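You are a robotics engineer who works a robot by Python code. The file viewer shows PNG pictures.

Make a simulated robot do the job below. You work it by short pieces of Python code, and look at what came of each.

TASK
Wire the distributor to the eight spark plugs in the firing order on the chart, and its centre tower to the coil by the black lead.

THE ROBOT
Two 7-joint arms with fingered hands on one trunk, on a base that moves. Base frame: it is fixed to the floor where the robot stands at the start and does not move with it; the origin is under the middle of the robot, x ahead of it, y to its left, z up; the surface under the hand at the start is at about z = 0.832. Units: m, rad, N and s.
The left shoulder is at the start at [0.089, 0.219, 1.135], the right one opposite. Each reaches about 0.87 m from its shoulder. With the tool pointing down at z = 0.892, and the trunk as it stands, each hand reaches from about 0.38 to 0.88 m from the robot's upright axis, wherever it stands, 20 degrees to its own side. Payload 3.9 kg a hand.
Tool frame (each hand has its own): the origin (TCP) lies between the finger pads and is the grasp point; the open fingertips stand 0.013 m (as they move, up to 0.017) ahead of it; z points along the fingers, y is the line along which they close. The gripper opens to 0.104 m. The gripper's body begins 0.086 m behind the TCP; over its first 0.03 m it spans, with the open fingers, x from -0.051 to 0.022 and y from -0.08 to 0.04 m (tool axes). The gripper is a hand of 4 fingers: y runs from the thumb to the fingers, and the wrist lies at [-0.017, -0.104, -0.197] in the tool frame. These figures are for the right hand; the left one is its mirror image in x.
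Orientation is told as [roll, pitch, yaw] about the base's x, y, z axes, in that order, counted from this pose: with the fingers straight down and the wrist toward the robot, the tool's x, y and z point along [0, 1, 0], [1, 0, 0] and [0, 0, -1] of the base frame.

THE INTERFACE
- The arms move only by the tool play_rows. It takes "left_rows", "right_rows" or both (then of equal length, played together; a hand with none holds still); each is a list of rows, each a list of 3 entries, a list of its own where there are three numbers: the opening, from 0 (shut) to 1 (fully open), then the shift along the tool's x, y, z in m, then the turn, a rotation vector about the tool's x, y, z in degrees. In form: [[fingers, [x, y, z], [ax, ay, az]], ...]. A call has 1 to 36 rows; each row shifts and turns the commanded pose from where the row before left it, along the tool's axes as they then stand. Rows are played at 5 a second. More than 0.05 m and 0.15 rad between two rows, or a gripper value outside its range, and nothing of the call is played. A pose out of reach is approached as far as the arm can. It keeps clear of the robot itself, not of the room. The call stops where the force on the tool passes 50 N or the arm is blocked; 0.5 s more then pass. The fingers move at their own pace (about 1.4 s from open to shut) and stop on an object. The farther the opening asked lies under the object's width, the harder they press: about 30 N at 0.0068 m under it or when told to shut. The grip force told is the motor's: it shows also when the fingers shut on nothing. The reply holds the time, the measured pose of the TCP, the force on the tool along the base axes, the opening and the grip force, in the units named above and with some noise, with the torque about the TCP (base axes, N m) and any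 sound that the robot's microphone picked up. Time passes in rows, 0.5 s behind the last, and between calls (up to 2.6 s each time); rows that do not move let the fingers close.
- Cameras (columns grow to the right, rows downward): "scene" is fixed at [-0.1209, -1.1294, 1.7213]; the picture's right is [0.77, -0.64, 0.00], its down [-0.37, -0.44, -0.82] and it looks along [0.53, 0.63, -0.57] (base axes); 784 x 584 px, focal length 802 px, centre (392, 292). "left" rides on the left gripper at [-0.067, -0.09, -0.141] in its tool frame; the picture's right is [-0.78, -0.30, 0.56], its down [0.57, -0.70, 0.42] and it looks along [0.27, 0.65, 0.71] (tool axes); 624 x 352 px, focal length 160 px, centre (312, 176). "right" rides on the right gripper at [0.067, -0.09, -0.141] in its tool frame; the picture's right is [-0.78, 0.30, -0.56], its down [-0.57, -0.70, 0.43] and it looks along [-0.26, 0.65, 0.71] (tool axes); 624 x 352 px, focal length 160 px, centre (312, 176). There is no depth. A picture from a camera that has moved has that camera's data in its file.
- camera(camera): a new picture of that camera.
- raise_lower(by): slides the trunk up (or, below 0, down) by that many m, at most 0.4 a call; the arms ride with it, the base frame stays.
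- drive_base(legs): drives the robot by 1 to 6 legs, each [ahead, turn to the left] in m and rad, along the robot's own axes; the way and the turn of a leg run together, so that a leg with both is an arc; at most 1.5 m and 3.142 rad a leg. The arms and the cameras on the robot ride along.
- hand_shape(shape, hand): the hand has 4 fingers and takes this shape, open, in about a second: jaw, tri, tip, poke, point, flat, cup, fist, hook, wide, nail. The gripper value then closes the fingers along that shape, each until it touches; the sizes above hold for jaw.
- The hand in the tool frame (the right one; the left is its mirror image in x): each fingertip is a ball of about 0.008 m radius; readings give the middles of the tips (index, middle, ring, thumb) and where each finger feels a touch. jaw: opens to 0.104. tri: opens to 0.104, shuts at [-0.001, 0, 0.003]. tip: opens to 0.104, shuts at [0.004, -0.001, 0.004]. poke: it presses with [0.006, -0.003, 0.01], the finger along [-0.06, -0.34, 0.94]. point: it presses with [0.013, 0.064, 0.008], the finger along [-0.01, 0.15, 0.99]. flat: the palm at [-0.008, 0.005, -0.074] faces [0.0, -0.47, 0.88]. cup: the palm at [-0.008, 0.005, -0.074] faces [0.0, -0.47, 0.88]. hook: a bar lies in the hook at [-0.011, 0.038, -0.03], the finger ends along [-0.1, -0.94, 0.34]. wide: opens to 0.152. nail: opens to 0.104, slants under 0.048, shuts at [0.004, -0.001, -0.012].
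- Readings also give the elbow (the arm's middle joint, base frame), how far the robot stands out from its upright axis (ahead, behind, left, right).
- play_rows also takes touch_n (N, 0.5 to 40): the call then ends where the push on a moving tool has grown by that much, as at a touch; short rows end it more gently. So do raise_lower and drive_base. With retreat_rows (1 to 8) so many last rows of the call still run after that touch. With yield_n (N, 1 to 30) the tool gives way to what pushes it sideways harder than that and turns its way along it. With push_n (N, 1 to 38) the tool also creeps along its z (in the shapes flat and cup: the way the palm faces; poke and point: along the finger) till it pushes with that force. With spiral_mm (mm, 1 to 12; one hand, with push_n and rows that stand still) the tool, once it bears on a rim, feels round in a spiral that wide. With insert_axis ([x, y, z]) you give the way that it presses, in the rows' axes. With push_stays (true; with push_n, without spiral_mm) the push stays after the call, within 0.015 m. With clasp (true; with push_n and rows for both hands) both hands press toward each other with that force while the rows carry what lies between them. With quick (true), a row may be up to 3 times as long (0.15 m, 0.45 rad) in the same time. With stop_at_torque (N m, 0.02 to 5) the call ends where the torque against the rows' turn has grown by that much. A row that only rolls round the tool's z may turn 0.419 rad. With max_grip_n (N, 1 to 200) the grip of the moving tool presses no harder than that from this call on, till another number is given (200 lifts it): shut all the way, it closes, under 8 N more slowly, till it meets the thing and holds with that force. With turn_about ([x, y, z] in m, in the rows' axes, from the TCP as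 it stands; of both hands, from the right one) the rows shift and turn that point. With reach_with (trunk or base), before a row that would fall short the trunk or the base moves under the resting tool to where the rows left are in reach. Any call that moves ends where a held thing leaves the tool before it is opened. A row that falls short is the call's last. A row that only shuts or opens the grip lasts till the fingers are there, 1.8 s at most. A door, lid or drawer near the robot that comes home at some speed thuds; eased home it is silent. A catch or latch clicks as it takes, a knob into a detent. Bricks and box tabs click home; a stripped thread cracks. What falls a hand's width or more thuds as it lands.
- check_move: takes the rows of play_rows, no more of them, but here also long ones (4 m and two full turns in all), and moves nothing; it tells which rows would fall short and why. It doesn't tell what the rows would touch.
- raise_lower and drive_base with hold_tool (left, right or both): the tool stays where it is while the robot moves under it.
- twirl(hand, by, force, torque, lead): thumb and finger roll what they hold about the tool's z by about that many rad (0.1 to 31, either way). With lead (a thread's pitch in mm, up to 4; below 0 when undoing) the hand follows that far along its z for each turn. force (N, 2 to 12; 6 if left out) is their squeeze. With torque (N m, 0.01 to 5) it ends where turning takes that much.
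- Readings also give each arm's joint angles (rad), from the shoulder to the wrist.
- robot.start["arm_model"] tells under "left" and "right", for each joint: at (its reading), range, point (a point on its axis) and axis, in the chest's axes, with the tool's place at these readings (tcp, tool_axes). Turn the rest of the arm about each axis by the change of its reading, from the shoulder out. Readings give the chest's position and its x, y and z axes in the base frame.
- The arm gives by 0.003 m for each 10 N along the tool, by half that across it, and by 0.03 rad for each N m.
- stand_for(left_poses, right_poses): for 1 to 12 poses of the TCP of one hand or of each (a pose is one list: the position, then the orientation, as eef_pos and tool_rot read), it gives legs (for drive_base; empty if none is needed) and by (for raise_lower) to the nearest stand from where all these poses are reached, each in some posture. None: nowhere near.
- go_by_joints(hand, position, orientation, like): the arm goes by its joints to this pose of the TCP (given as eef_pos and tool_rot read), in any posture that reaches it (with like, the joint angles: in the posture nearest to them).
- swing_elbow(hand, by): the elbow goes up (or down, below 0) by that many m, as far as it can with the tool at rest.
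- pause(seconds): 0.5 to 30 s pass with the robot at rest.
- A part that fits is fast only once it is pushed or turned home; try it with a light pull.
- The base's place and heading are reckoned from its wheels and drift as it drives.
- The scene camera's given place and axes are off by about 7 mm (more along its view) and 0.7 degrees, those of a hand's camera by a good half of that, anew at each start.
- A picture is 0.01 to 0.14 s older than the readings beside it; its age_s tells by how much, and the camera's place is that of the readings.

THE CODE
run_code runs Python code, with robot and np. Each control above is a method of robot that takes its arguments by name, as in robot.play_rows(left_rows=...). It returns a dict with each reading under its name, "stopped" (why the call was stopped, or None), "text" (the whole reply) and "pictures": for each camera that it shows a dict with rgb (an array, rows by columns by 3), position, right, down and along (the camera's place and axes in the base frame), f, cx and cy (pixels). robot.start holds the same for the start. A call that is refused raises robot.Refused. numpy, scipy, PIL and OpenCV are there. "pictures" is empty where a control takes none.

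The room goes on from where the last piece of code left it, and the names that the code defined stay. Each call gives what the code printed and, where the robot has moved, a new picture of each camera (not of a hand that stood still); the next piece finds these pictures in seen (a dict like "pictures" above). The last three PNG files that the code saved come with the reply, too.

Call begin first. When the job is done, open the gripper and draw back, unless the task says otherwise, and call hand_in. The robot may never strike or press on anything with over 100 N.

Request:
begin()

```text
The code runs in /workdir/runs/start0.
t: 0.0
left_eef_pos: [0.5778, 0.1539, 1.1863]
left_tool_rot: [0.001, -0.001, -0.001]
left_force: [0.8, 0.3, -0.4]
left_ft_torque: [0.01, -0.01, 0.01]
left_grip_width: 0.1036
left_finger_force: 0.1
left_shape: jaw
left_fingertips: [[-0.0124, 0.0592, 0.0034], [0.0115, 0.0597, 0.0043], [0.0347, 0.0598, 0.0008], [0.0, -0.0594, 0.0009]]
left_joint angles: [1.239, 0.822, -0.396, 1.897, 1.012, -2.011, 0.899]
left_elbow: [0.3415, 0.3631, 1.1202]
right_eef_pos: [0.4917, -0.3675, 1.1597]
right_tool_rot: [-0.001, 0.0, 0.001]
right_force: [0.0, -0.2, -0.6]
right_ft_torque: [-0.01, 0.0, 0.03]
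right_grip_width: 0.1038
right_finger_force: 0.1
right_shape: jaw
right_fingertips: [[0.0122, 0.0587, 0.0028], [-0.0113, 0.0593, 0.0046], [-0.0347, 0.0593, 0.0], [0.0004, -0.0593, 0.0009]]
right_joint angles: [0.705, 2.194, -0.309, 2.105, 1.97, -1.089, 0.529]
right_elbow: [0.0495, -0.4599, 1.2888]
trunk travel left (down, up): [-0.575, 0.365]
robot x, y, heading: [0.0028, 0.0013, -0.001]
stands out: [0.655, 0.235, 0.442, 0.542]
chest position: [-0.0002, -0.0004, 1.1224]
chest axes: [[1.0, 0.0, -0.0002], [0.0, 1.0, 0.0001], [0.0002, -0.0001, 1.0]]
at 0 s; pictures: scene, right, left
```

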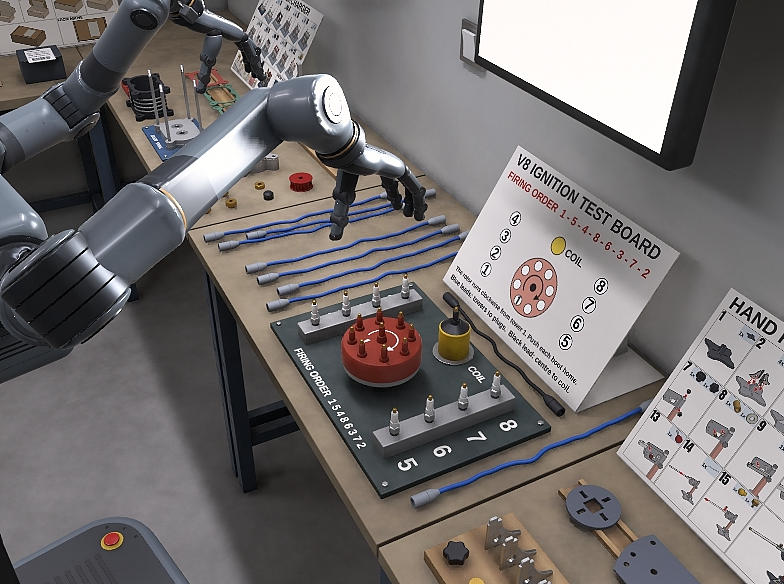

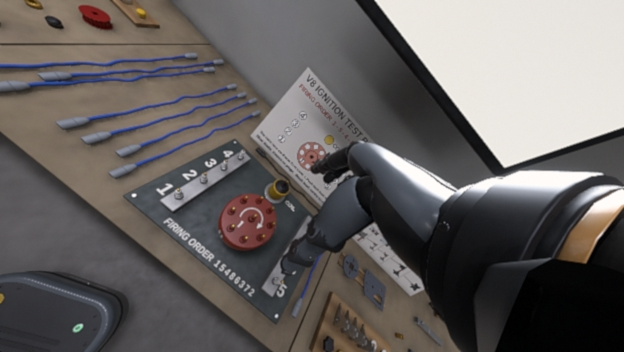

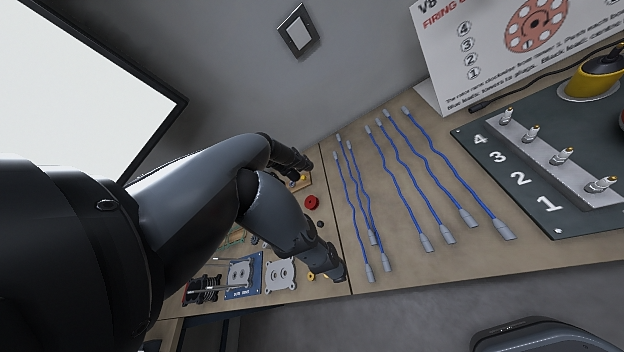

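```python
from PIL import Image
import os, json
print(os.getcwd())
print(robot.start.keys())
for k,p in robot.start['pictures'].items():
    print(k,{kk:(vv if kk!='rgb' else vv.shape) for kk,vv in p.items()})
print(robot.start['arm_model'])
def crop(p,box,s,name):
    im=Image.fromarray(p['rgb'] if isinstance(p,dict) else p).crop(box)
    im=im.resize((int(im.width*s),int(im.height*s)),Image.LANCZOS); im.save(name)
S0=robot.start['pictures']
crop(S0['scene'],(430,130,690,420),4,'a.png')
crop(S0['scene'],(260,260,580,520),4,'b.png')
crop(S0['scene'],(180,170,480,330),4,'c.png')
```

```text
/workdir/runs/start0
dict_keys(['stopped', 'text', 't', 'left_eef_pos', 'left_tool_rot', 'left_force', 'left_ft_torque', 'left_grip_width', 'left_finger_force', 'left_shape', 'left_fingertips', 'left_joint angles', 'left_elbow', 'right_eef_pos', 'right_tool_rot', 'right_force', 'right_ft_torque', 'right_grip_width', 'right_finger_force', 'right_shape', 'right_fingertips', 'right_joint angles', 'right_elbow', 'trunk travel left (down, up)', 'robot x, y, heading', 'stands out', 'chest position', 'chest axes', 'pictures', 'arm_model'])
scene {'position': array([-0.1209, -1.1294,  1.7213]), 'right': array([ 0.7653, -0.6437,  0.    ]), 'down': array([-0.3674, -0.4368, -0.8211]), 'along': array([ 0.5286,  0.6284, -0.5707]), 'f': 802.3, 'cx': 392.0, 'cy': 292.0, 'age_s': 0.079, 'rgb': (584, 784, 3)}
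right {'position': array([ 0.4024, -0.3007,  1.2999]), 'right': array([ 0.2957, -0.7761,  0.557 ]), 'down': array([-0.7019, -0.5721, -0.4244]), 'along': array([ 0.648 , -0.2655, -0.7139]), 'f': 160.5, 'cx': 312.0, 'cy': 176.0, 'age_s': 0.068, 'rgb': (352, 624, 3)}
left {'position': array([0.4874, 0.0889, 1.3282]), 'right': array([-0.2951, -0.7761, -0.5574]), 'down': array([-0.7015,  0.5721, -0.4251]), 'along': array([ 0.6487,  0.2654, -0.7132]), 'f': 160.5, 'cx': 312.0, 'cy': 176.0, 'age_s': 0.085, 'rgb': (352, 624, 3)}
{'left': {'at': [1.23831, 0.82188, -0.39584, 1.89717, 1.01159, -2.0101, 0.89954], 'range': [[-1.15192, 2.96706], [-0.40143, 2.56563], [-2.56563, 2.56563], [0.03491, 2.51327], [-2.86234, 2.86234], [-2.00713, 2.00713], [-3.00197, 3.00197]], 'point': [[0.0698, 0.1536, 0.0001], [0.0892, 0.219, 0.0133], [0.1603, 0.2676, 0.0026], [0.3406, 0.3643, -0.0021], [0.3895, 0.2975, 0.0748], [0.4731, 0.1716, 0.261], [0.5062, 0.1716, 0.2171]], 'axis': [[0.0, -0.9554, -0.2955], [0.3262, -0.2793, 0.9031], [-0.8195, -0.5598, 0.1229], [0.309, -0.6121, -0.7279], [-0.1945, 0.7085, -0.6784], [-0.6251, -0.6225, -0.4709], [-0.6014, -0.0004, 0.7989]], 'slides': [False, False, False, False, False, False, False], 'tcp': [0.5774, 0.1548, 0.0644], 'tool_axes': [[-0.0008, 1.0, -0.0001], [1.0, 0.0008, -0.0005], [-0.0005, -0.0001, -1.0]]}, 'right': {'at': [0.70564, 2.1944, -0.30823, 2.10539, 1.97135, -1.08978, 0.52814], 'range': [[-1.15192, 2.96706], [-0.40143, 2.56563], [-2.56563, 2.56563], [0.03491, 2.51327], [-2.86234, 2.86234], [-2.00713, 2.00713], [-3.00197, 3.00197]], 'point': [[0.0698, -0.1535, 0.0001], [0.0831, -0.2215, 0.0048], [0.0652, -0.2939, 0.0491], [0.0507, -0.462, 0.1649], [0.1562, -0.4342, 0.1942], [0.3872, -0.3838, 0.2342], [0.4204, -0.3837, 0.1903]], 'axis': [[0.0, -0.9553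, 0.2956], [-0.7611, -0.1917, -0.6197], [-0.2063, -0.8342, 0.5114], [-0.355, 0.5508, 0.7553], [0.8897, 0.4472, 0.0921], [0.4027, -0.8637, 0.303], [0.6023, 0.0008, -0.7982]], 'slides': [False, False, False, False, False, False, False], 'tcp': [0.4918, -0.3668, 0.0378], 'tool_axes': [[-0.0006, 1.0, 0.0005], [1.0, 0.0006, 0.0007], [0.0007, 0.0005, -1.0]]}}
at 0 s; pictures: a.png, b.png, c.png
```

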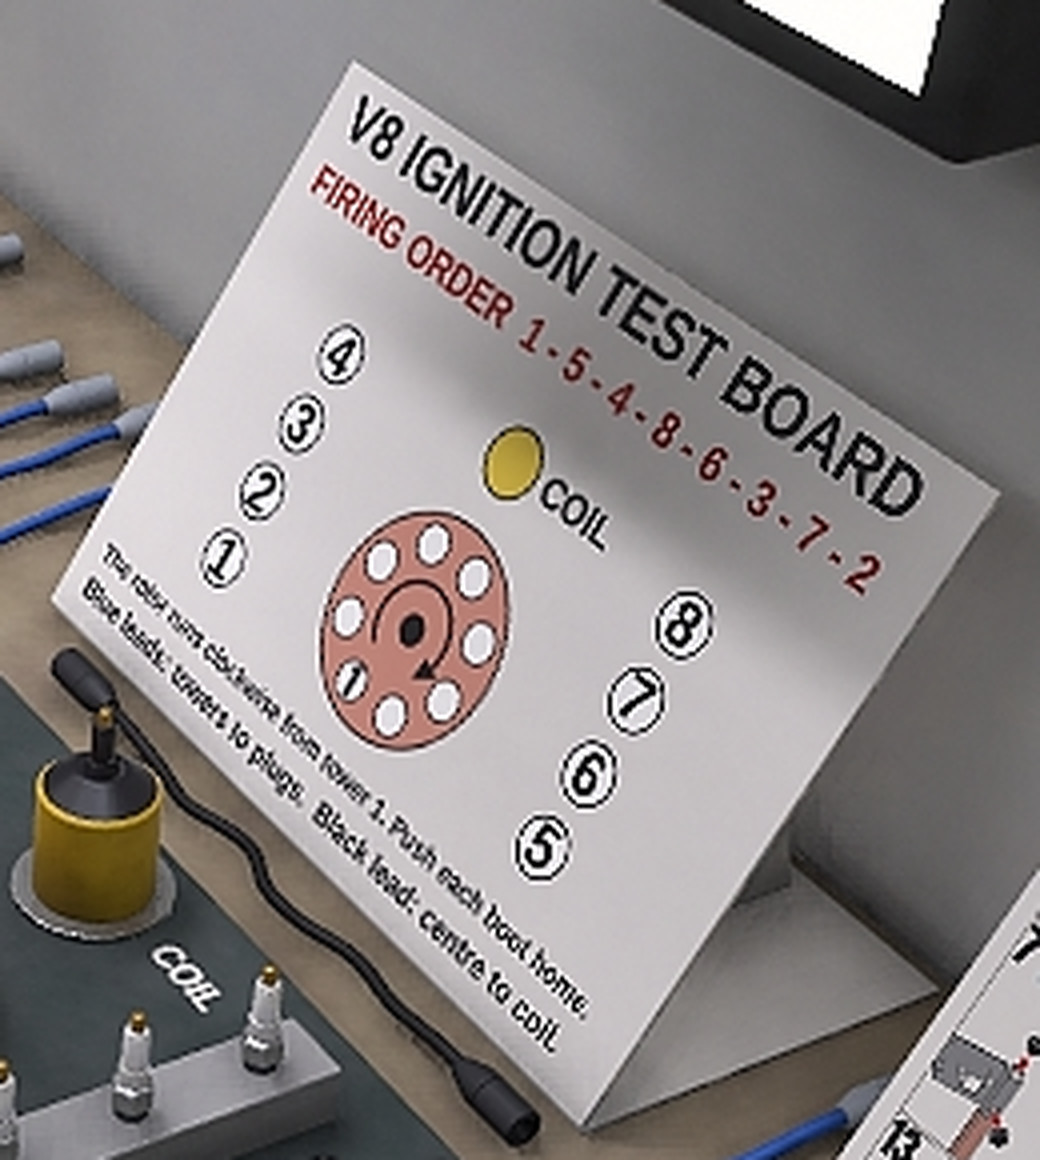

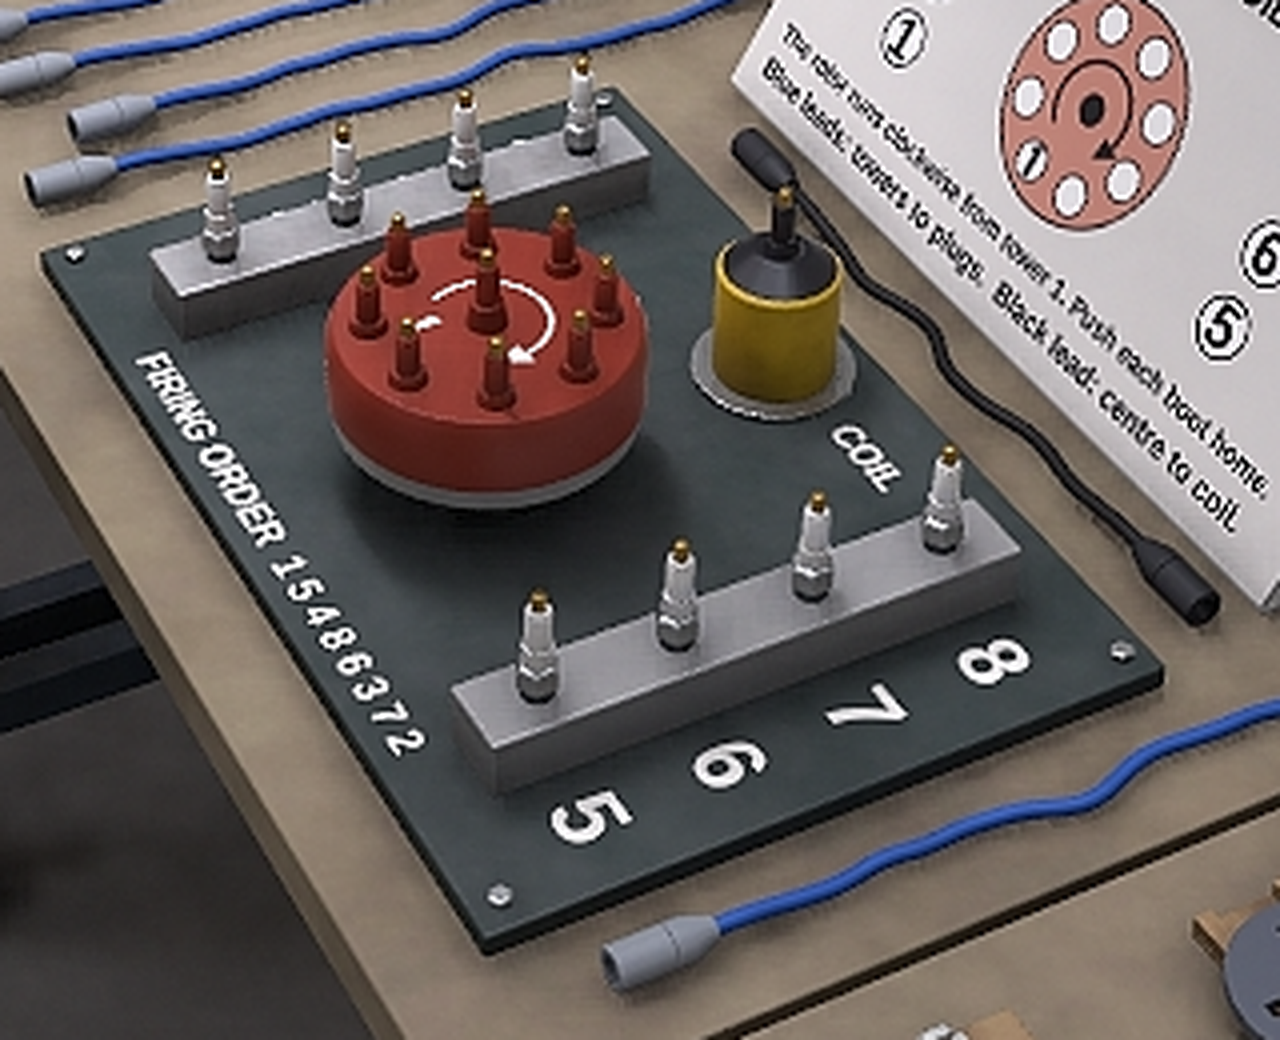

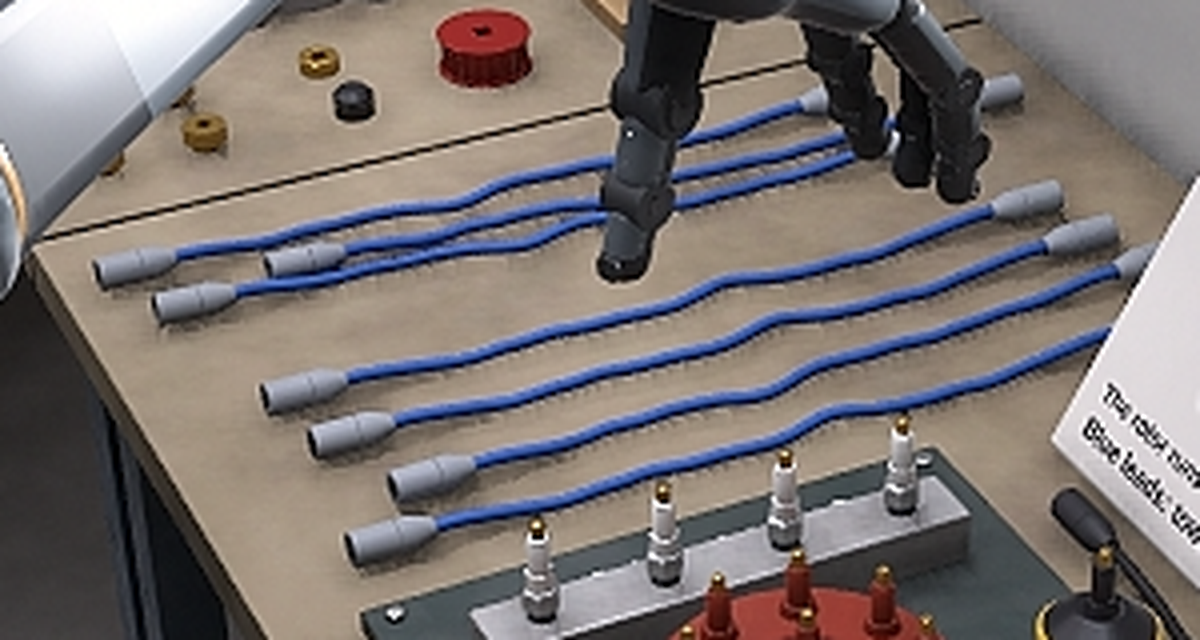

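```python
import time
np.set_printoptions(precision=4,suppress=True,linewidth=160)
def ray(p,u,v):
    d=np.array(p['along'])+(u-p['cx'])/p['f']*np.array(p['right'])+(v-p['cy'])/p['f']*np.array(p['down'])
    return np.array(p['position']),d/np.linalg.norm(d)
def onz(p,u,v,z):
    o,d=ray(p,u,v); return o+d*(z-o[2])/d[2]
def proj(p,X):
    X=np.array(X,float)-p['position']; 
    w=X@p['along']
    return np.stack([p['cx']+p['f']*(X@p['right'])/w,p['cy']+p['f']*(X@p['down'])/w],-1)
def tri(obs):
    A=np.zeros((3,3));b=np.zeros(3)
    for p,u,v in obs:
        o,d=ray(p,u,v);M=np.eye(3)-np.outer(d,d);A+=M;b+=M@o
    return np.linalg.solve(A,b)
sc=S0['scene']
B=lambda u,v:(260+u/4,260+v/4)
for n,uv in dict(bNL=(42,255),bNR=(487,940),bFR=(1163,668),bFL=(618,90)).items(): print(n,onz(sc,*B(*uv),0.84))
for n,uv in dict(boot8a=(612,968),boot8b=(718,933),blk1a=(742,140),blk1b=(790,187),blk2a=(1205,607),blk2b=(1143,548)).items(): print(n,onz(sc,*B(*uv),0.84))
C=lambda u,v:(180+u/4,170+v/4)
for n,uv in dict(a=(98,273),a2=(176,256),b=(156,308),c=(268,266),d=(266,398),e=(313,441),f=(393,486),g=(350,549),g2=(437,525),dfar=(1060,195),efar=(1112,230),cfar=(1020,88)).items(): print(n,onz(sc,*C(*uv),0.84))
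L=S0['left'];R_=S0['right']
print(tri([(sc,*B(217,162)),(L,615,179)]))
print(tri([(sc,*B(582,62)),(L,511,109)]))
print(tri([(sc,*B(74,254)),(L,558,231)]))
crop(L,(440,0,624,260),5,'a.png'); crop(R_,(110,120,350,340),5,'b.png')
```

```text
bNL [ 0.4608 -0.0941  0.84  ]
bNR [ 0.3612 -0.5338  0.84  ]
bFR [ 0.6477 -0.5979  0.84  ]
bFL [ 0.7501 -0.1624  0.84  ]
boot8a [ 0.3867 -0.5716  0.84  ]
boot8b [ 0.4258 -0.5839  0.84  ]
blk1a [ 0.7673 -0.2326  0.84  ]
blk1b [ 0.7582 -0.2751  0.84  ]
blk2a [ 0.6866 -0.5861  0.84  ]
blk2b [ 0.6941 -0.5474  0.84  ]
a [0.5189 0.2516 0.84  ]
a2 [0.5597 0.2404 0.84  ]
b [0.5245 0.2005 0.84  ]
c [0.592  0.1996 0.84  ]
d [0.523  0.0894 0.84  ]
e [0.5202 0.0413 0.84  ]
f [ 0.5288 -0.0166  0.84  ]
g [ 0.4847 -0.0472  0.84  ]
g2 [ 0.5267 -0.0573  0.84  ]
dfar [ 0.9683 -0.0169  0.84  ]
efar [ 0.9637 -0.0632  0.84  ]
cfar [1.0371 0.0906 0.84  ]
[ 0.5034 -0.1825  0.9217]
[ 0.6769 -0.2214  0.9195]
[ 0.4712 -0.1132  0.8481]
at 0 s; pictures: a.png, b.png
```

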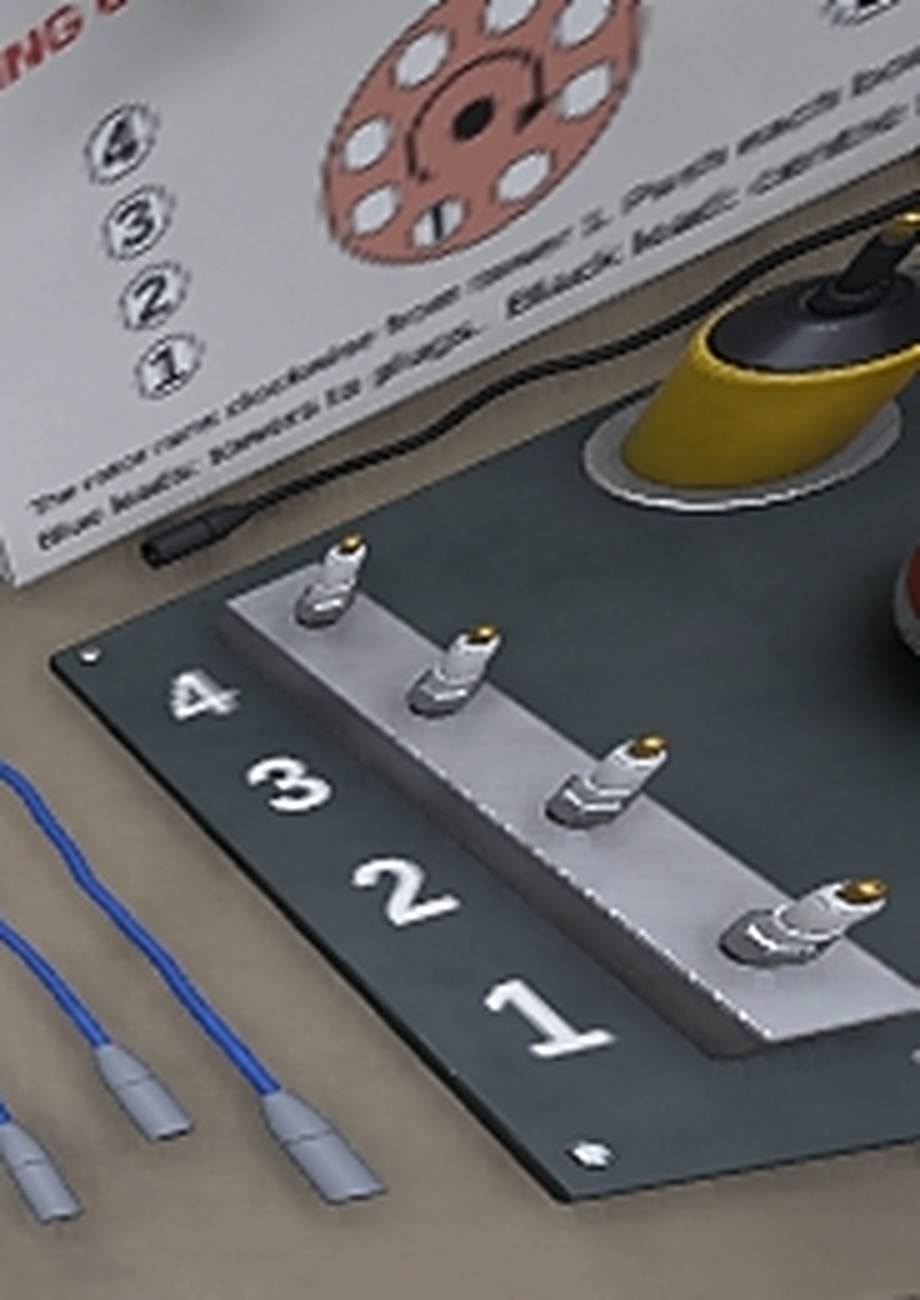

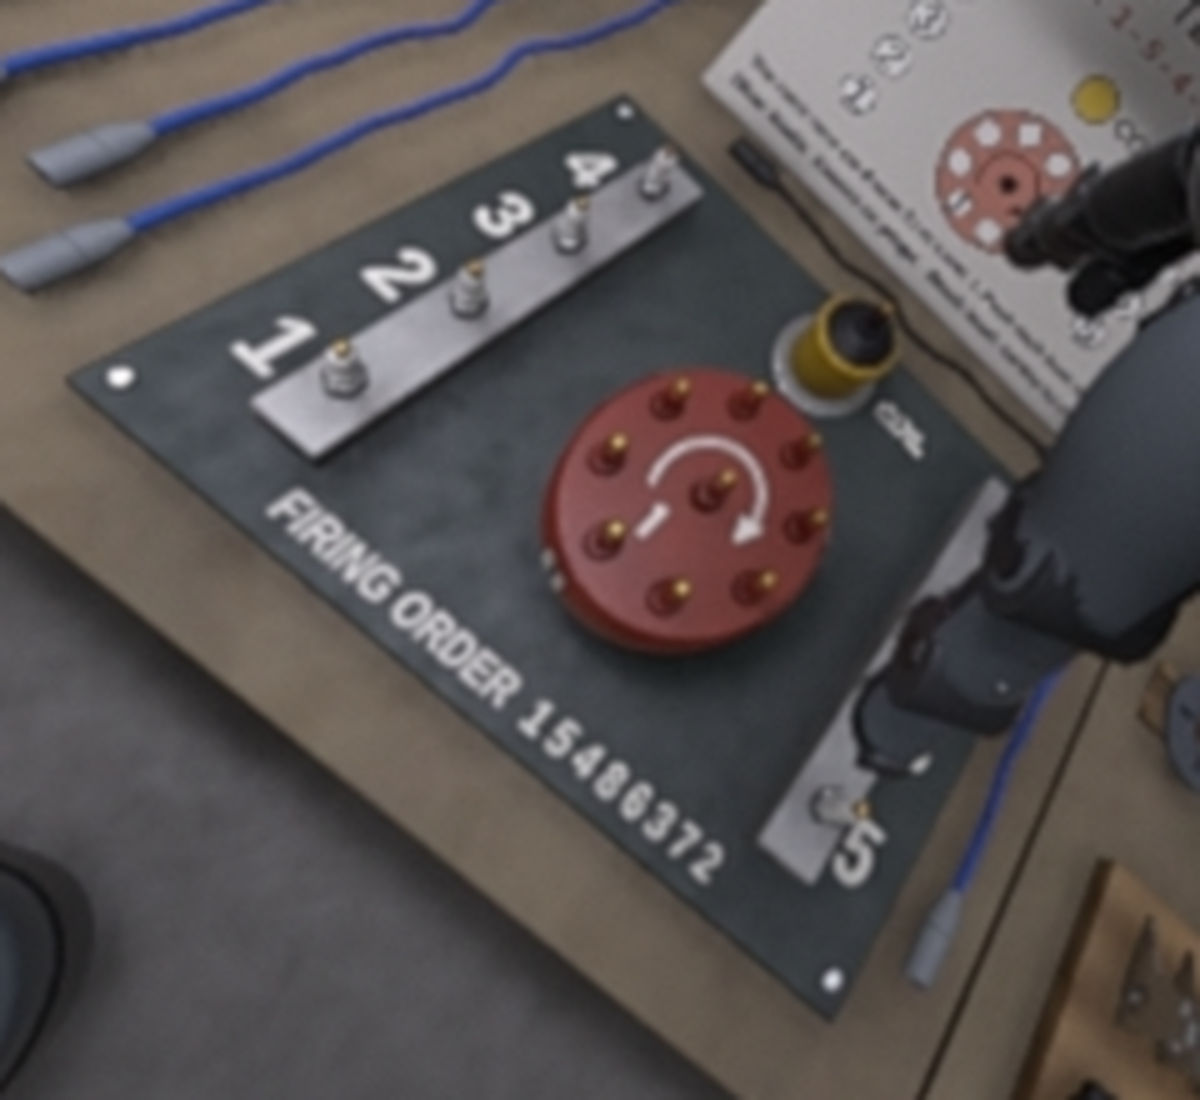

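```python
from scipy.spatial.transform import Rotation as Rot, Slerp
import pickle, cv2
R0=np.array([[0,1,0],[1,0,0],[0,0,-1]],float).T
def rpy2R(r): return Rot.from_euler('xyz',r).as_matrix()@R0
def R2rpy(R): return Rot.from_matrix(R@R0.T).as_euler('xyz')
ST={'last':robot.start}
GR={'left':1.0,'right':1.0}
def upd(r):
    if 'left_eef_pos' in r: ST['last']=r
    return r
def pose(h,r=None):
    r=r or ST['last']; return np.array(r[h+'_eef_pos']),rpy2R(r[h+'_tool_rot'])
LOG=[]
def cam(c,tag=''):
    r=robot.camera(camera=c); upd(r)
    p=dict(r['pictures'][c]); p['cam']=c; p['tag']=tag
    for h in ('left','right'): p[h+'_pose']=pose(h)
    p['id']=len(LOG); LOG.append(p); return p
r=robot.camera(camera='scene'); print(r.keys()); print(r['text'])
ims=[]
for sh in ('tip','tri','nail'):
    r=upd(robot.hand_shape(shape=sh,hand='right'))
    print(sh,r['right_fingertips'],r['right_grip_width'])
    p=cam('scene'); ims.append(p['rgb'][130:270,310:450])
    r=upd(robot.play_rows(right_rows=[[0.17,[0,0,0],[0,0,0]]]))
    print(sh,r['right_fingertips'],r['right_grip_width'])
    p=cam('scene'); ims.append(p['rgb'][130:270,310:450])
    p=cam('right',sh)
    r=upd(robot.play_rows(right_rows=[[1,[0,0,0],[0,0,0]]]))
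print(r['text'])
im=np.vstack([np.hstack(ims[0::2]),np.hstack(ims[1::2])])
crop(im,(0,0,420,280),3.5,'a.png')
im=np.hstack([p['rgb'][100:330,240:470] for p in LOG if p['cam']=='right'])
crop(im,(0,0,690,230),2.4,'b.png')
```

```text
dict_keys(['stopped', 'text', 'taken', 'pictures'])
taken
tip [[0.0118, 0.0575, 0.0033], [-0.0104, -0.0033, -0.0411], [-0.0299, -0.0067, -0.0516], [0.0004, -0.0593, 0.0009]] 0.0983
tip [[0.0083, 0.0156, 0.0043], [-0.0108, -0.0035, -0.0469], [-0.0301, -0.0071, -0.0542], [0.001, -0.0173, 0.0027]] 0.017
tri [[0.0118, 0.0574, 0.0025], [-0.0109, 0.0556, 0.0035], [-0.0301, -0.0071, -0.0542], [0.0, -0.0595, 0.0012]] 0.0937
tri [[0.0083, 0.0167, 0.0037], [-0.0109, 0.0157, 0.0032], [-0.0301, -0.0071, -0.0542], [-0.0003, -0.0161, 0.0019]] 0.0175
nail [[0.0115, 0.059, 0.0025], [-0.0108, -0.0034, -0.0456], [-0.0301, -0.0071, -0.0542], [-0.0007, -0.0616, 0.0008]] 0.0993
nail [[0.0092, 0.015, -0.0114], [-0.0112, -0.0044, -0.0455], [-0.0301, -0.0071, -0.0542], [0.0011, -0.0168, -0.0138]] 0.0187
t: 22.8
left_eef_pos: [0.5778, 0.1539, 1.1863]
left_tool_rot: [0.001, -0.001, -0.001]
left_force: [-0.3, -0.8, 0.0]
left_mean force: [-0.02, -0.19, -0.1]
left_ft_torque: [0.0, 0.0, -0.01]
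left_grip_width: 0.1036
left_finger_force: 0.0
left_shape: jaw
left_fingertips: [[-0.0124, 0.0592, 0.0034], [0.0115, 0.0597, 0.0043], [0.0347, 0.0598, 0.0008], [0.0, -0.0594, 0.0009]]
left_joint angles: [1.239, 0.822, -0.396, 1.897, 1.012, -2.011, 0.899]
left_elbow: [0.3415, 0.3631, 1.1202]
right_eef_pos: [0.4917, -0.3676, 1.1597]
right_tool_rot: [-0.001, 0.0, 0.001]
right_force: [0.0, -0.1, 0.2]
right_mean force: [0.03, -0.09, 0.05]
right_ft_torque: [0.0, 0.0, 0.0]
right_grip_width: 0.0985
right_finger_force: 0.0
right_shape: nail
right_fingertips: [[0.0119, 0.0575, 0.0027], [-0.0112, -0.0044, -0.0455], [-0.0301, -0.0071, -0.0542], [-0.0006, -0.0601, 0.0012]]
right_joint angles: [0.705, 2.194, -0.309, 2.105, 1.97, -1.089, 0.529]
right_elbow: [0.0495, -0.4599, 1.2888]
right joints allow a turn about the tool's z of: [1.92, -1.745]
trunk travel left (down, up): [-0.575, 0.365]
robot x, y, heading: [0.0028, 0.0013, -0.001]
stands out: [0.655, 0.235, 0.442, 0.542]
chest position: [-0.0002, -0.0004, 1.1224]
chest axes: [[1.0, 0.0, -0.0001], [0.0, 1.0, 0.0001], [0.0001, -0.0001, 1.0]]
at 23 s; pictures: scene, right, a.png, b.png
```

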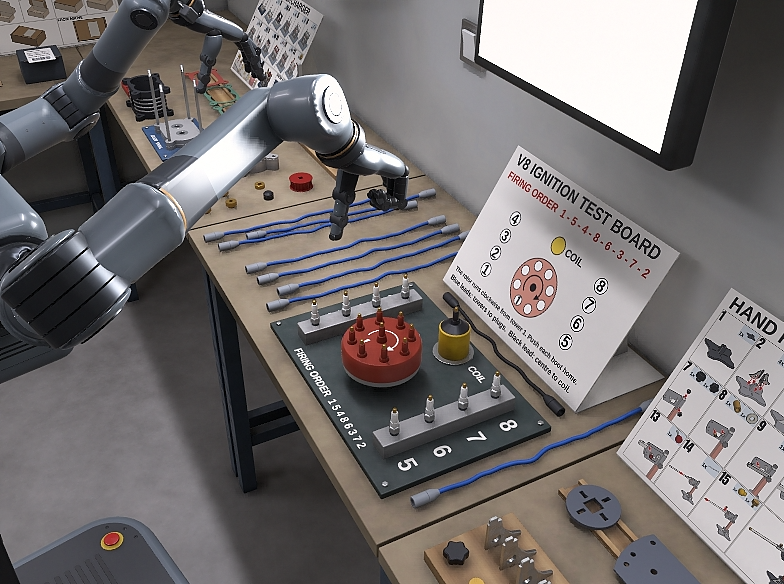

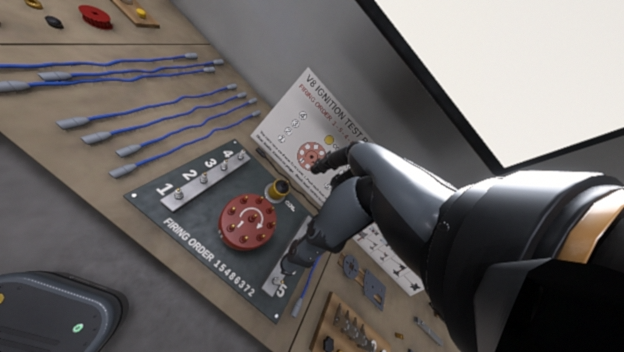

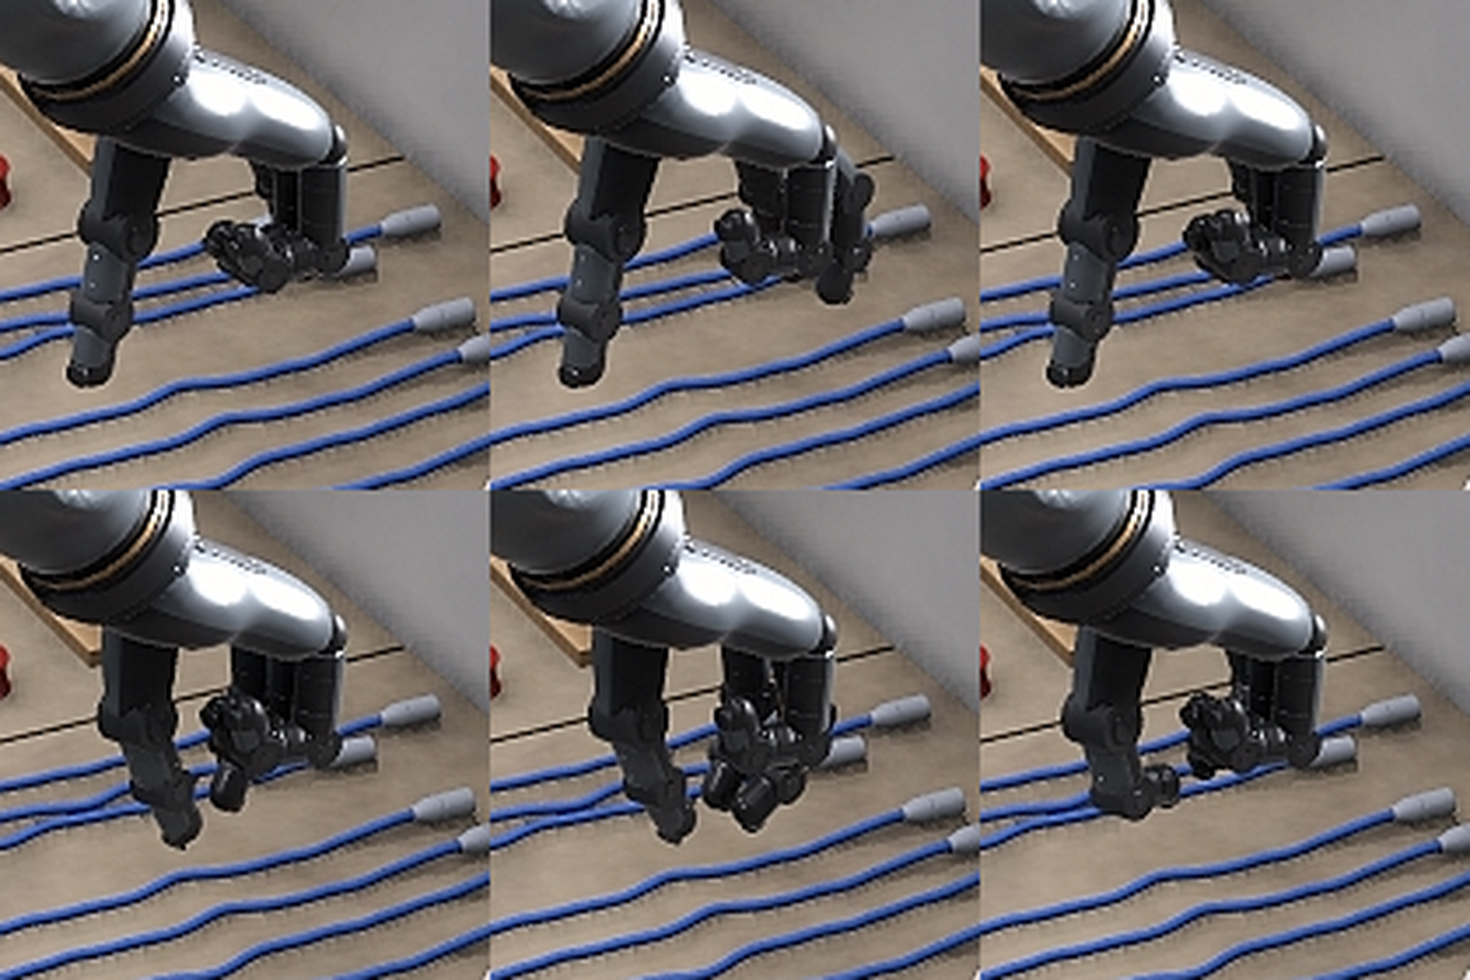

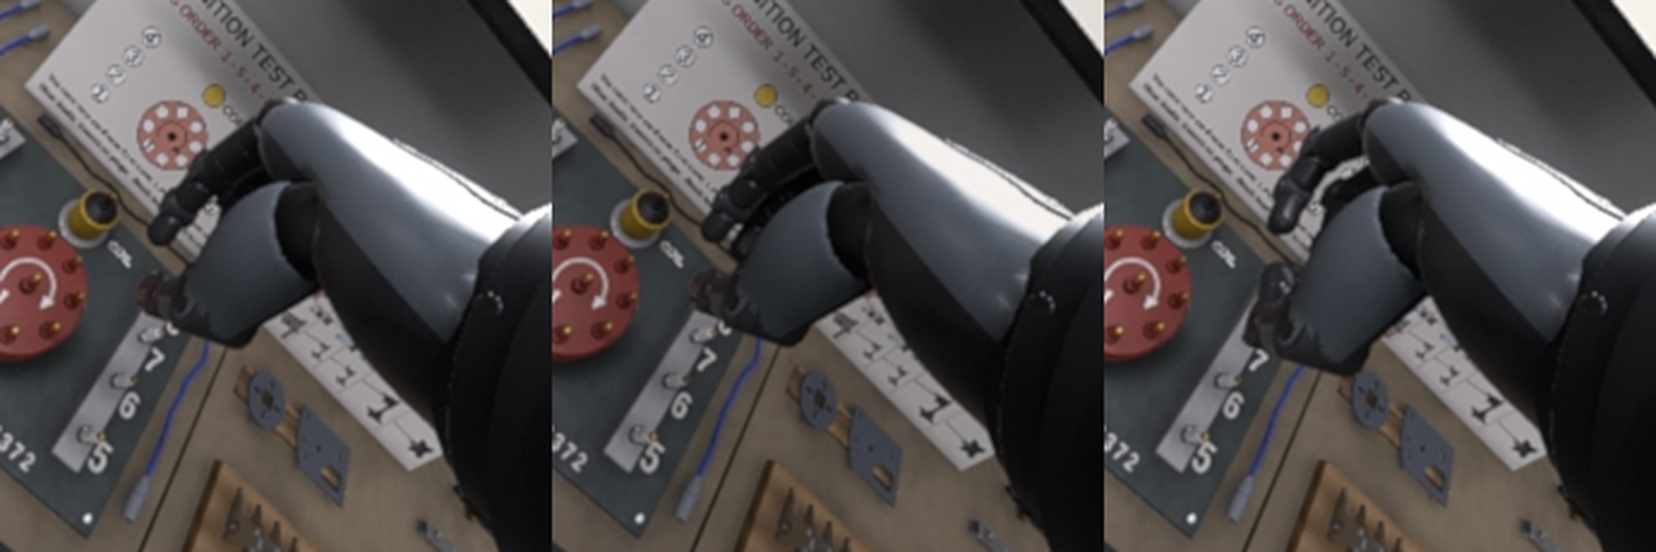

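```python
from scipy.optimize import least_squares
AM=robot.start['arm_model']
def rodr(a,t):
    K=np.array([[0,-a[2],a[1]],[a[2],0,-a[0]],[-a[1],a[0],0]]); return np.eye(3)+np.sin(t)*K+(1-np.cos(t))*K@K
for h in AM:
    m=AM[h]; m['P']=np.array(m['point']); m['A']=np.array(m['axis']); m['A']/=np.linalg.norm(m['A'],axis=1)[:,None]
    m['q0']=np.array(m['at']); m['lo'],m['hi']=np.array(m['range']).T
    U,_,Vt=np.linalg.svd(np.array(m['tool_axes']).T); m['R']=U@Vt
def chest(r=None):
    r=r or ST['last']; return np.array(r['chest position']),np.array(r['chest axes']).T
def fk(h,q,ch=None):
    m=AM[h]; c,Rc=ch or chest(); R=Rc.copy(); t=c.copy(); pts=[];axs=[]
    for i in range(7):
        pts.append(R@m['P'][i]+t); axs.append(R@m['A'][i])
        Ri=rodr(m['A'][i],q[i]-m['q0'][i]); t=t+R@(m['P'][i]-Ri@m['P'][i]); R=R@Ri
    return R@np.array(m['tcp'])+t,R@m['R'],np.array(pts),np.array(axs)
def ik(h,p,R,q0,ch=None,it=60,margin=0.05):
    m=AM[h]; q=np.array(q0,float); lo=m['lo']+margin; hi=m['hi']-margin; mid=(lo+hi)/2; rg=(hi-lo)/2
    q=np.clip(q,lo,hi)
    for k in range(it):
        pp,RR,pts,axs=fk(h,q,ch)
        e=np.r_[p-pp,0.3*Rot.from_matrix(R@RR.T).as_rotvec()]
        J=np.vstack([np.cross(axs,pp-pts).T,0.3*axs.T])
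        w=np.ones(7)
        for _ in range(3):
            Jw=J*w; Ji=Jw.T@np.linalg.inv(Jw@Jw.T+1e-4*np.eye(6))
            g=-0.15*((q-mid)/rg)**5*(k<it-8)
            dq=w*(Ji@e+(np.eye(7)-Ji@Jw)@g)
            bad=((q<=lo+1e-6)&(dq<0))|((q>=hi-1e-6)&(dq>0))
            if not bad.any(): break
            w[bad]=0
        n=np.abs(dq).max(); dq*=min(1,0.35/max(n,1e-9)); q=np.clip(q+dq,lo,hi)
    pp,RR,pts,axs=fk(h,q,ch)
    err=np.linalg.norm(np.r_[p-pp,0.3*Rot.from_matrix(R@RR.T).as_rotvec()])
    return q,err,np.minimum(q-m['lo'],m['hi']-q).min(),pts
def qn(h): return np.array(ST['last'][h+'_joint angles'])
print(fk('left',qn('left'))[:3])
print('table edge',onz(sc,188,232,0.832),onz(sc,378,548,0.832),'back',onz(sc,425,175,0.832),onz(sc,478,216,0.832))
print('chart', onz(sc,430+52/4,130+600/4,0.832),onz(sc,430+585/4,130+1130/4,0.832), tri([(sc,430+355/4,130+60/4),(R_,308,67)]))
print('monitor',tri([(sc,690,170),(R_,497,178)]))
print('base',onz(sc,140,520,0.25),onz(sc,190,583,0.25))
for n,uv,uv2 in [('t1',(407,322),(618,528)),('c',(487,254),(727,478)),('coil',(785,192),(884,310)),('p5',(540,595),(862,808))]:
    print(n,tri([(sc,*B(*uv)),(R_,110+uv2[0]/5,120+uv2[1]/5)]))
```

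```text
(array([0.5771, 0.1545, 1.1869]), array([[-0.0005,  1.    , -0.001 ],
       [ 1.    ,  0.0005,  0.0009],
       [ 0.0009, -0.001 , -1.    ]]), array([[0.0696, 0.1532, 1.1225],
       [0.089 , 0.2186, 1.1357],
       [0.1601, 0.2672, 1.1251],
       [0.3404, 0.3639, 1.1205],
       [0.3893, 0.2971, 1.1974],
       [0.4728, 0.1711, 1.3836],
       [0.5059, 0.1711, 1.3397]]))
table edge [0.5103 0.3107 0.832 ] [ 0.3042 -0.5951  0.832 ] back [1.0892 0.1832 0.832 ] [ 1.0436 -0.0455  0.832 ]
chart [ 0.8071 -0.1834  0.832 ] [ 0.7109 -0.5977  0.832 ] [ 0.9401 -0.2312  1.0936]
monitor [ 0.7277 -0.6845  1.2796]
base [0.2155 0.1633 0.25  ] [ 0.2224 -0.0587  0.25  ]
t1 [ 0.4978 -0.3213  0.9205]
c [ 0.5234 -0.344   0.9569]
coil [ 0.655  -0.3732  0.9401]
p5 [ 0.4436 -0.4731  0.9148]
at 23 s; pictures: none, as the robot has not moved
```

```python
def rows_to(p0,Ra,wps,g,step=0.03,astep=0.1,ease=True):
    # wps: list of (p,R); relative rows
    rows=[];p=p0.copy();R=Ra.copy()
    for (p1,R1) in wps:
        p1=np.array(p1,float); rv=Rot.from_matrix(R.T@R1).as_rotvec()
        n=int(max(1,np.ceil(max(np.linalg.norm(p1-p)/step,np.linalg.norm(rv)/astep)-1e-6)))
        w=np.ones(n)
        if ease and n>=2: w=np.r_[0.5,np.ones(n-1),0.5]
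        s=np.cumsum(w)/w.sum(); ps,Rs=p.copy(),R.copy()
        for si in s:
            pn=ps+(p1-ps)*si; Rn=Rs@Rot.from_rotvec(rv*si).as_matrix()
            rows.append([float(g),[float(x) for x in R.T@(pn-p)],[float(x) for x in np.degrees(Rot.from_matrix(R.T@Rn).as_rotvec())]])
            p,R=pn,Rn
    return rows
def brief(h,r=None):
    r=r or ST['last']
    s=f"{h} p={r[h+'_eef_pos']} rpy={np.degrees(r[h+'_tool_rot']).round(1)} F={r.get(h+'_mean force',r[h+'_force'])} w={r[h+'_grip_width']} gf={r[h+'_finger_force']} q={r[h+'_joint angles']} stop={r['stopped']}"
    ex={k:v for k,v in r.items() if k not in robot.start and 'mean force' not in k and 'allow a turn' not in k and (not k.startswith(('left','right')) or k.startswith(h))}
    print(s,ex if ex else '')
def play(h,rows,**kw):
    r=None
    for i in range(0,len(rows),36):
        r=upd(robot.play_rows(**{h+'_rows':rows[i:i+36]},**kw))
        if r['stopped']: break
    return r
def goto(h,p=None,R=None,g=None,step=0.03,astep=0.1,via=(),quiet=False,**kw):
    p0,Ra=pose(h)
    if g is not None: GR[h]=g
    rows=rows_to(p0,Ra,list(via)+[(p0 if p is None else p,Ra if R is None else R)],GR[h],step,astep)
    r=play(h,rows,**kw)
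    if not quiet or r['stopped']: brief(h)
    return r
def chk(h,wps):
    p0,Ra=pose(h); rows=rows_to(p0,Ra,wps,GR[h],step=4,astep=3.2,ease=False)
    r=robot.check_move(**{h+'_rows':rows}); return r['text']
def Rrpy(a,b,c): return rpy2R(np.radians([a,b,c]))
print(chk('right',[(np.array([0.25,-0.42,1.10]),Rrpy(0,0,-20))]))
for p,rp in [((0.5,-0.1,1.08),(0,0,-30)),((0.55,-0.2,1.05),(0,0,-40)),((0.55,-0.3,1.05),(0,0,-50))]:
    print(chk('left',[(np.array(p),Rrpy(*rp))]))
print(robot.stand_for(left_poses=[[0.5,-0.47,0.93,0.9,0,-1.2]]) if False else '')
```

```text
right hand would fall short: row 1 (row 1: joint 2, 4 at its end (1 is at the shoulder); short by 0.127 m and 0.175 rad; another posture of the arm reaches the last pose; with reach_with the robot looks for a place from which the rows are in reach)
right fingertips at the last pose, as now bent (base frame): [[0.309, -0.428, 1.097], [0.243, -0.428, 1.146], [0.233, -0.445, 1.154], [0.194, -0.399, 1.099]]
every row is in reach
left fingertips at the last pose, as now bent (base frame): [[0.545, -0.139, 1.078], [0.558, -0.12, 1.077], [0.57, -0.099, 1.08], [0.448, -0.069, 1.08]]
every row is in reach
left fingertips at the last pose, as now bent (base frame): [[0.588, -0.246, 1.048], [0.603, -0.229, 1.047], [0.619, -0.211, 1.051], [0.504, -0.161, 1.05]]
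every row is in reach
left fingertips at the last pose, as now bent (base frame): [[0.579, -0.352, 1.048], [0.597, -0.338, 1.047], [0.616, -0.323, 1.051], [0.512, -0.253, 1.05]]
at 23 s; pictures: scene
```

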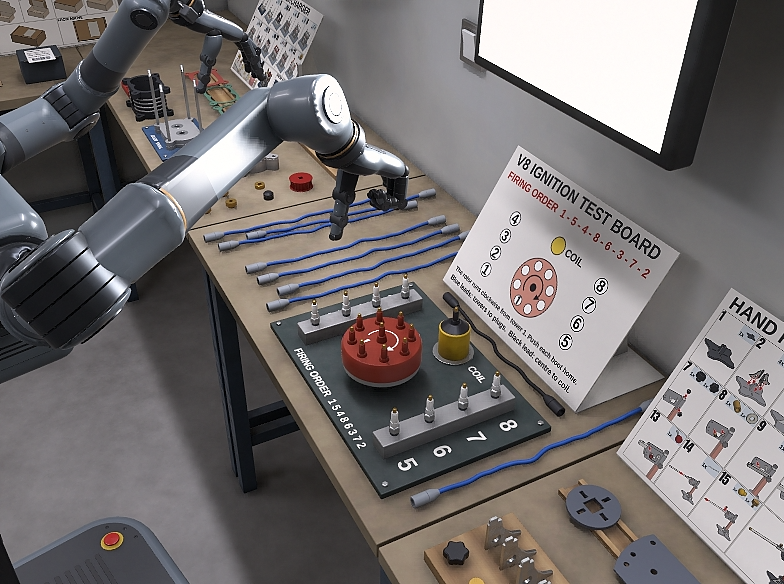

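```python
upd(robot.hand_shape(shape='tip',hand='right')); upd(robot.hand_shape(shape='tip',hand='left'))
GR['left']=GR['right']=0.35
upd(robot.play_rows(left_rows=[[0.35,[0,0,0],[0,0,0]]],right_rows=[[0.35,[0,0,0],[0,0,0]]]))
SUR=[]
for p,rp in [((0.55,-0.40,1.06),(0,0,0)),((0.56,-0.47,1.05),(0,0,-20)),((0.62,-0.40,1.05),(0,0,25)),((0.52,-0.36,1.04),(-30,0,0)),((0.52,-0.40,1.04),(-35,0,35)),((0.55,-0.45,1.06),(15,-15,20))]:
    t=chk('right',[(np.array(p),Rrpy(*rp))]); 
    if 'every row' not in t: print(t[:200]); continue
    goto('right',np.array(p),Rrpy(*rp)); upd(robot.pause(seconds=0.5)); SUR.append(cam('right','sur'))
def sheet(ps,name,cols=2,s=1.0):
    ims=[p['rgb'] if isinstance(p,dict) else p for p in ps]
    while len(ims)%cols: ims.append(np.zeros_like(ims[0]))
    im=np.vstack([np.hstack(ims[i:i+cols]) for i in range(0,len(ims),cols)])
    crop(im,(0,0,im.shape[1],im.shape[0]),s,name)
sheet(SUR,'a.png',2,1.2)
```

```text
right p=[0.5507, -0.3983, 1.061] rpy=[0.1 0.  0.1] F=[-0.5, 0.1, -0.2] w=0.0348 gf=0.0 q=[0.522, 1.913, -0.349, 2.035, 1.623, -1.009, 0.567] stop=None 
right p=[0.5603, -0.471, 1.0495] rpy=[  0.3  -0.2 -19.9] F=[0.6, 0.8, -0.5] w=0.0348 gf=0.1 q=[0.485, 1.895, -0.391, 1.937, 1.44, -1.068, 0.845] stop=None 
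right p=[0.6211, -0.399, 1.0491] rpy=[ 0.2  0.2 25.2] F=[0.0, 0.2, -0.4] w=0.0348 gf=0.1 q=[0.803, 1.428, -0.412, 1.625, 1.621, -1.278, -0.073] stop=None 
right p=[0.5181, -0.3599, 1.041] rpy=[-30.   -0.2  -0.1] F=[0.2, 0.9, -0.4] w=0.0348 gf=0.0 q=[0.667, 1.677, -0.51, 2.351, 0.956, -1.51, 0.764] stop=None 
right p=[0.5203, -0.4014, 1.0371] rpy=[-35.1  -0.2  35.1] F=[0.1, -0.6, 0.9] w=0.0348 gf=0.0 q=[0.559, 2.302, -0.681, 2.375, 1.215, -0.457, 0.239] stop=None 
right p=[0.551, -0.4491, 1.0619] rpy=[ 14.8 -14.9  20.2] F=[0.6, -0.2, -0.2] w=0.0348 gf=0.1 q=[0.846, 1.983, -0.82, 1.667, 2.585, -0.848, -0.52] stop=None
at 41 s; pictures: scene, right, left, a.png
```

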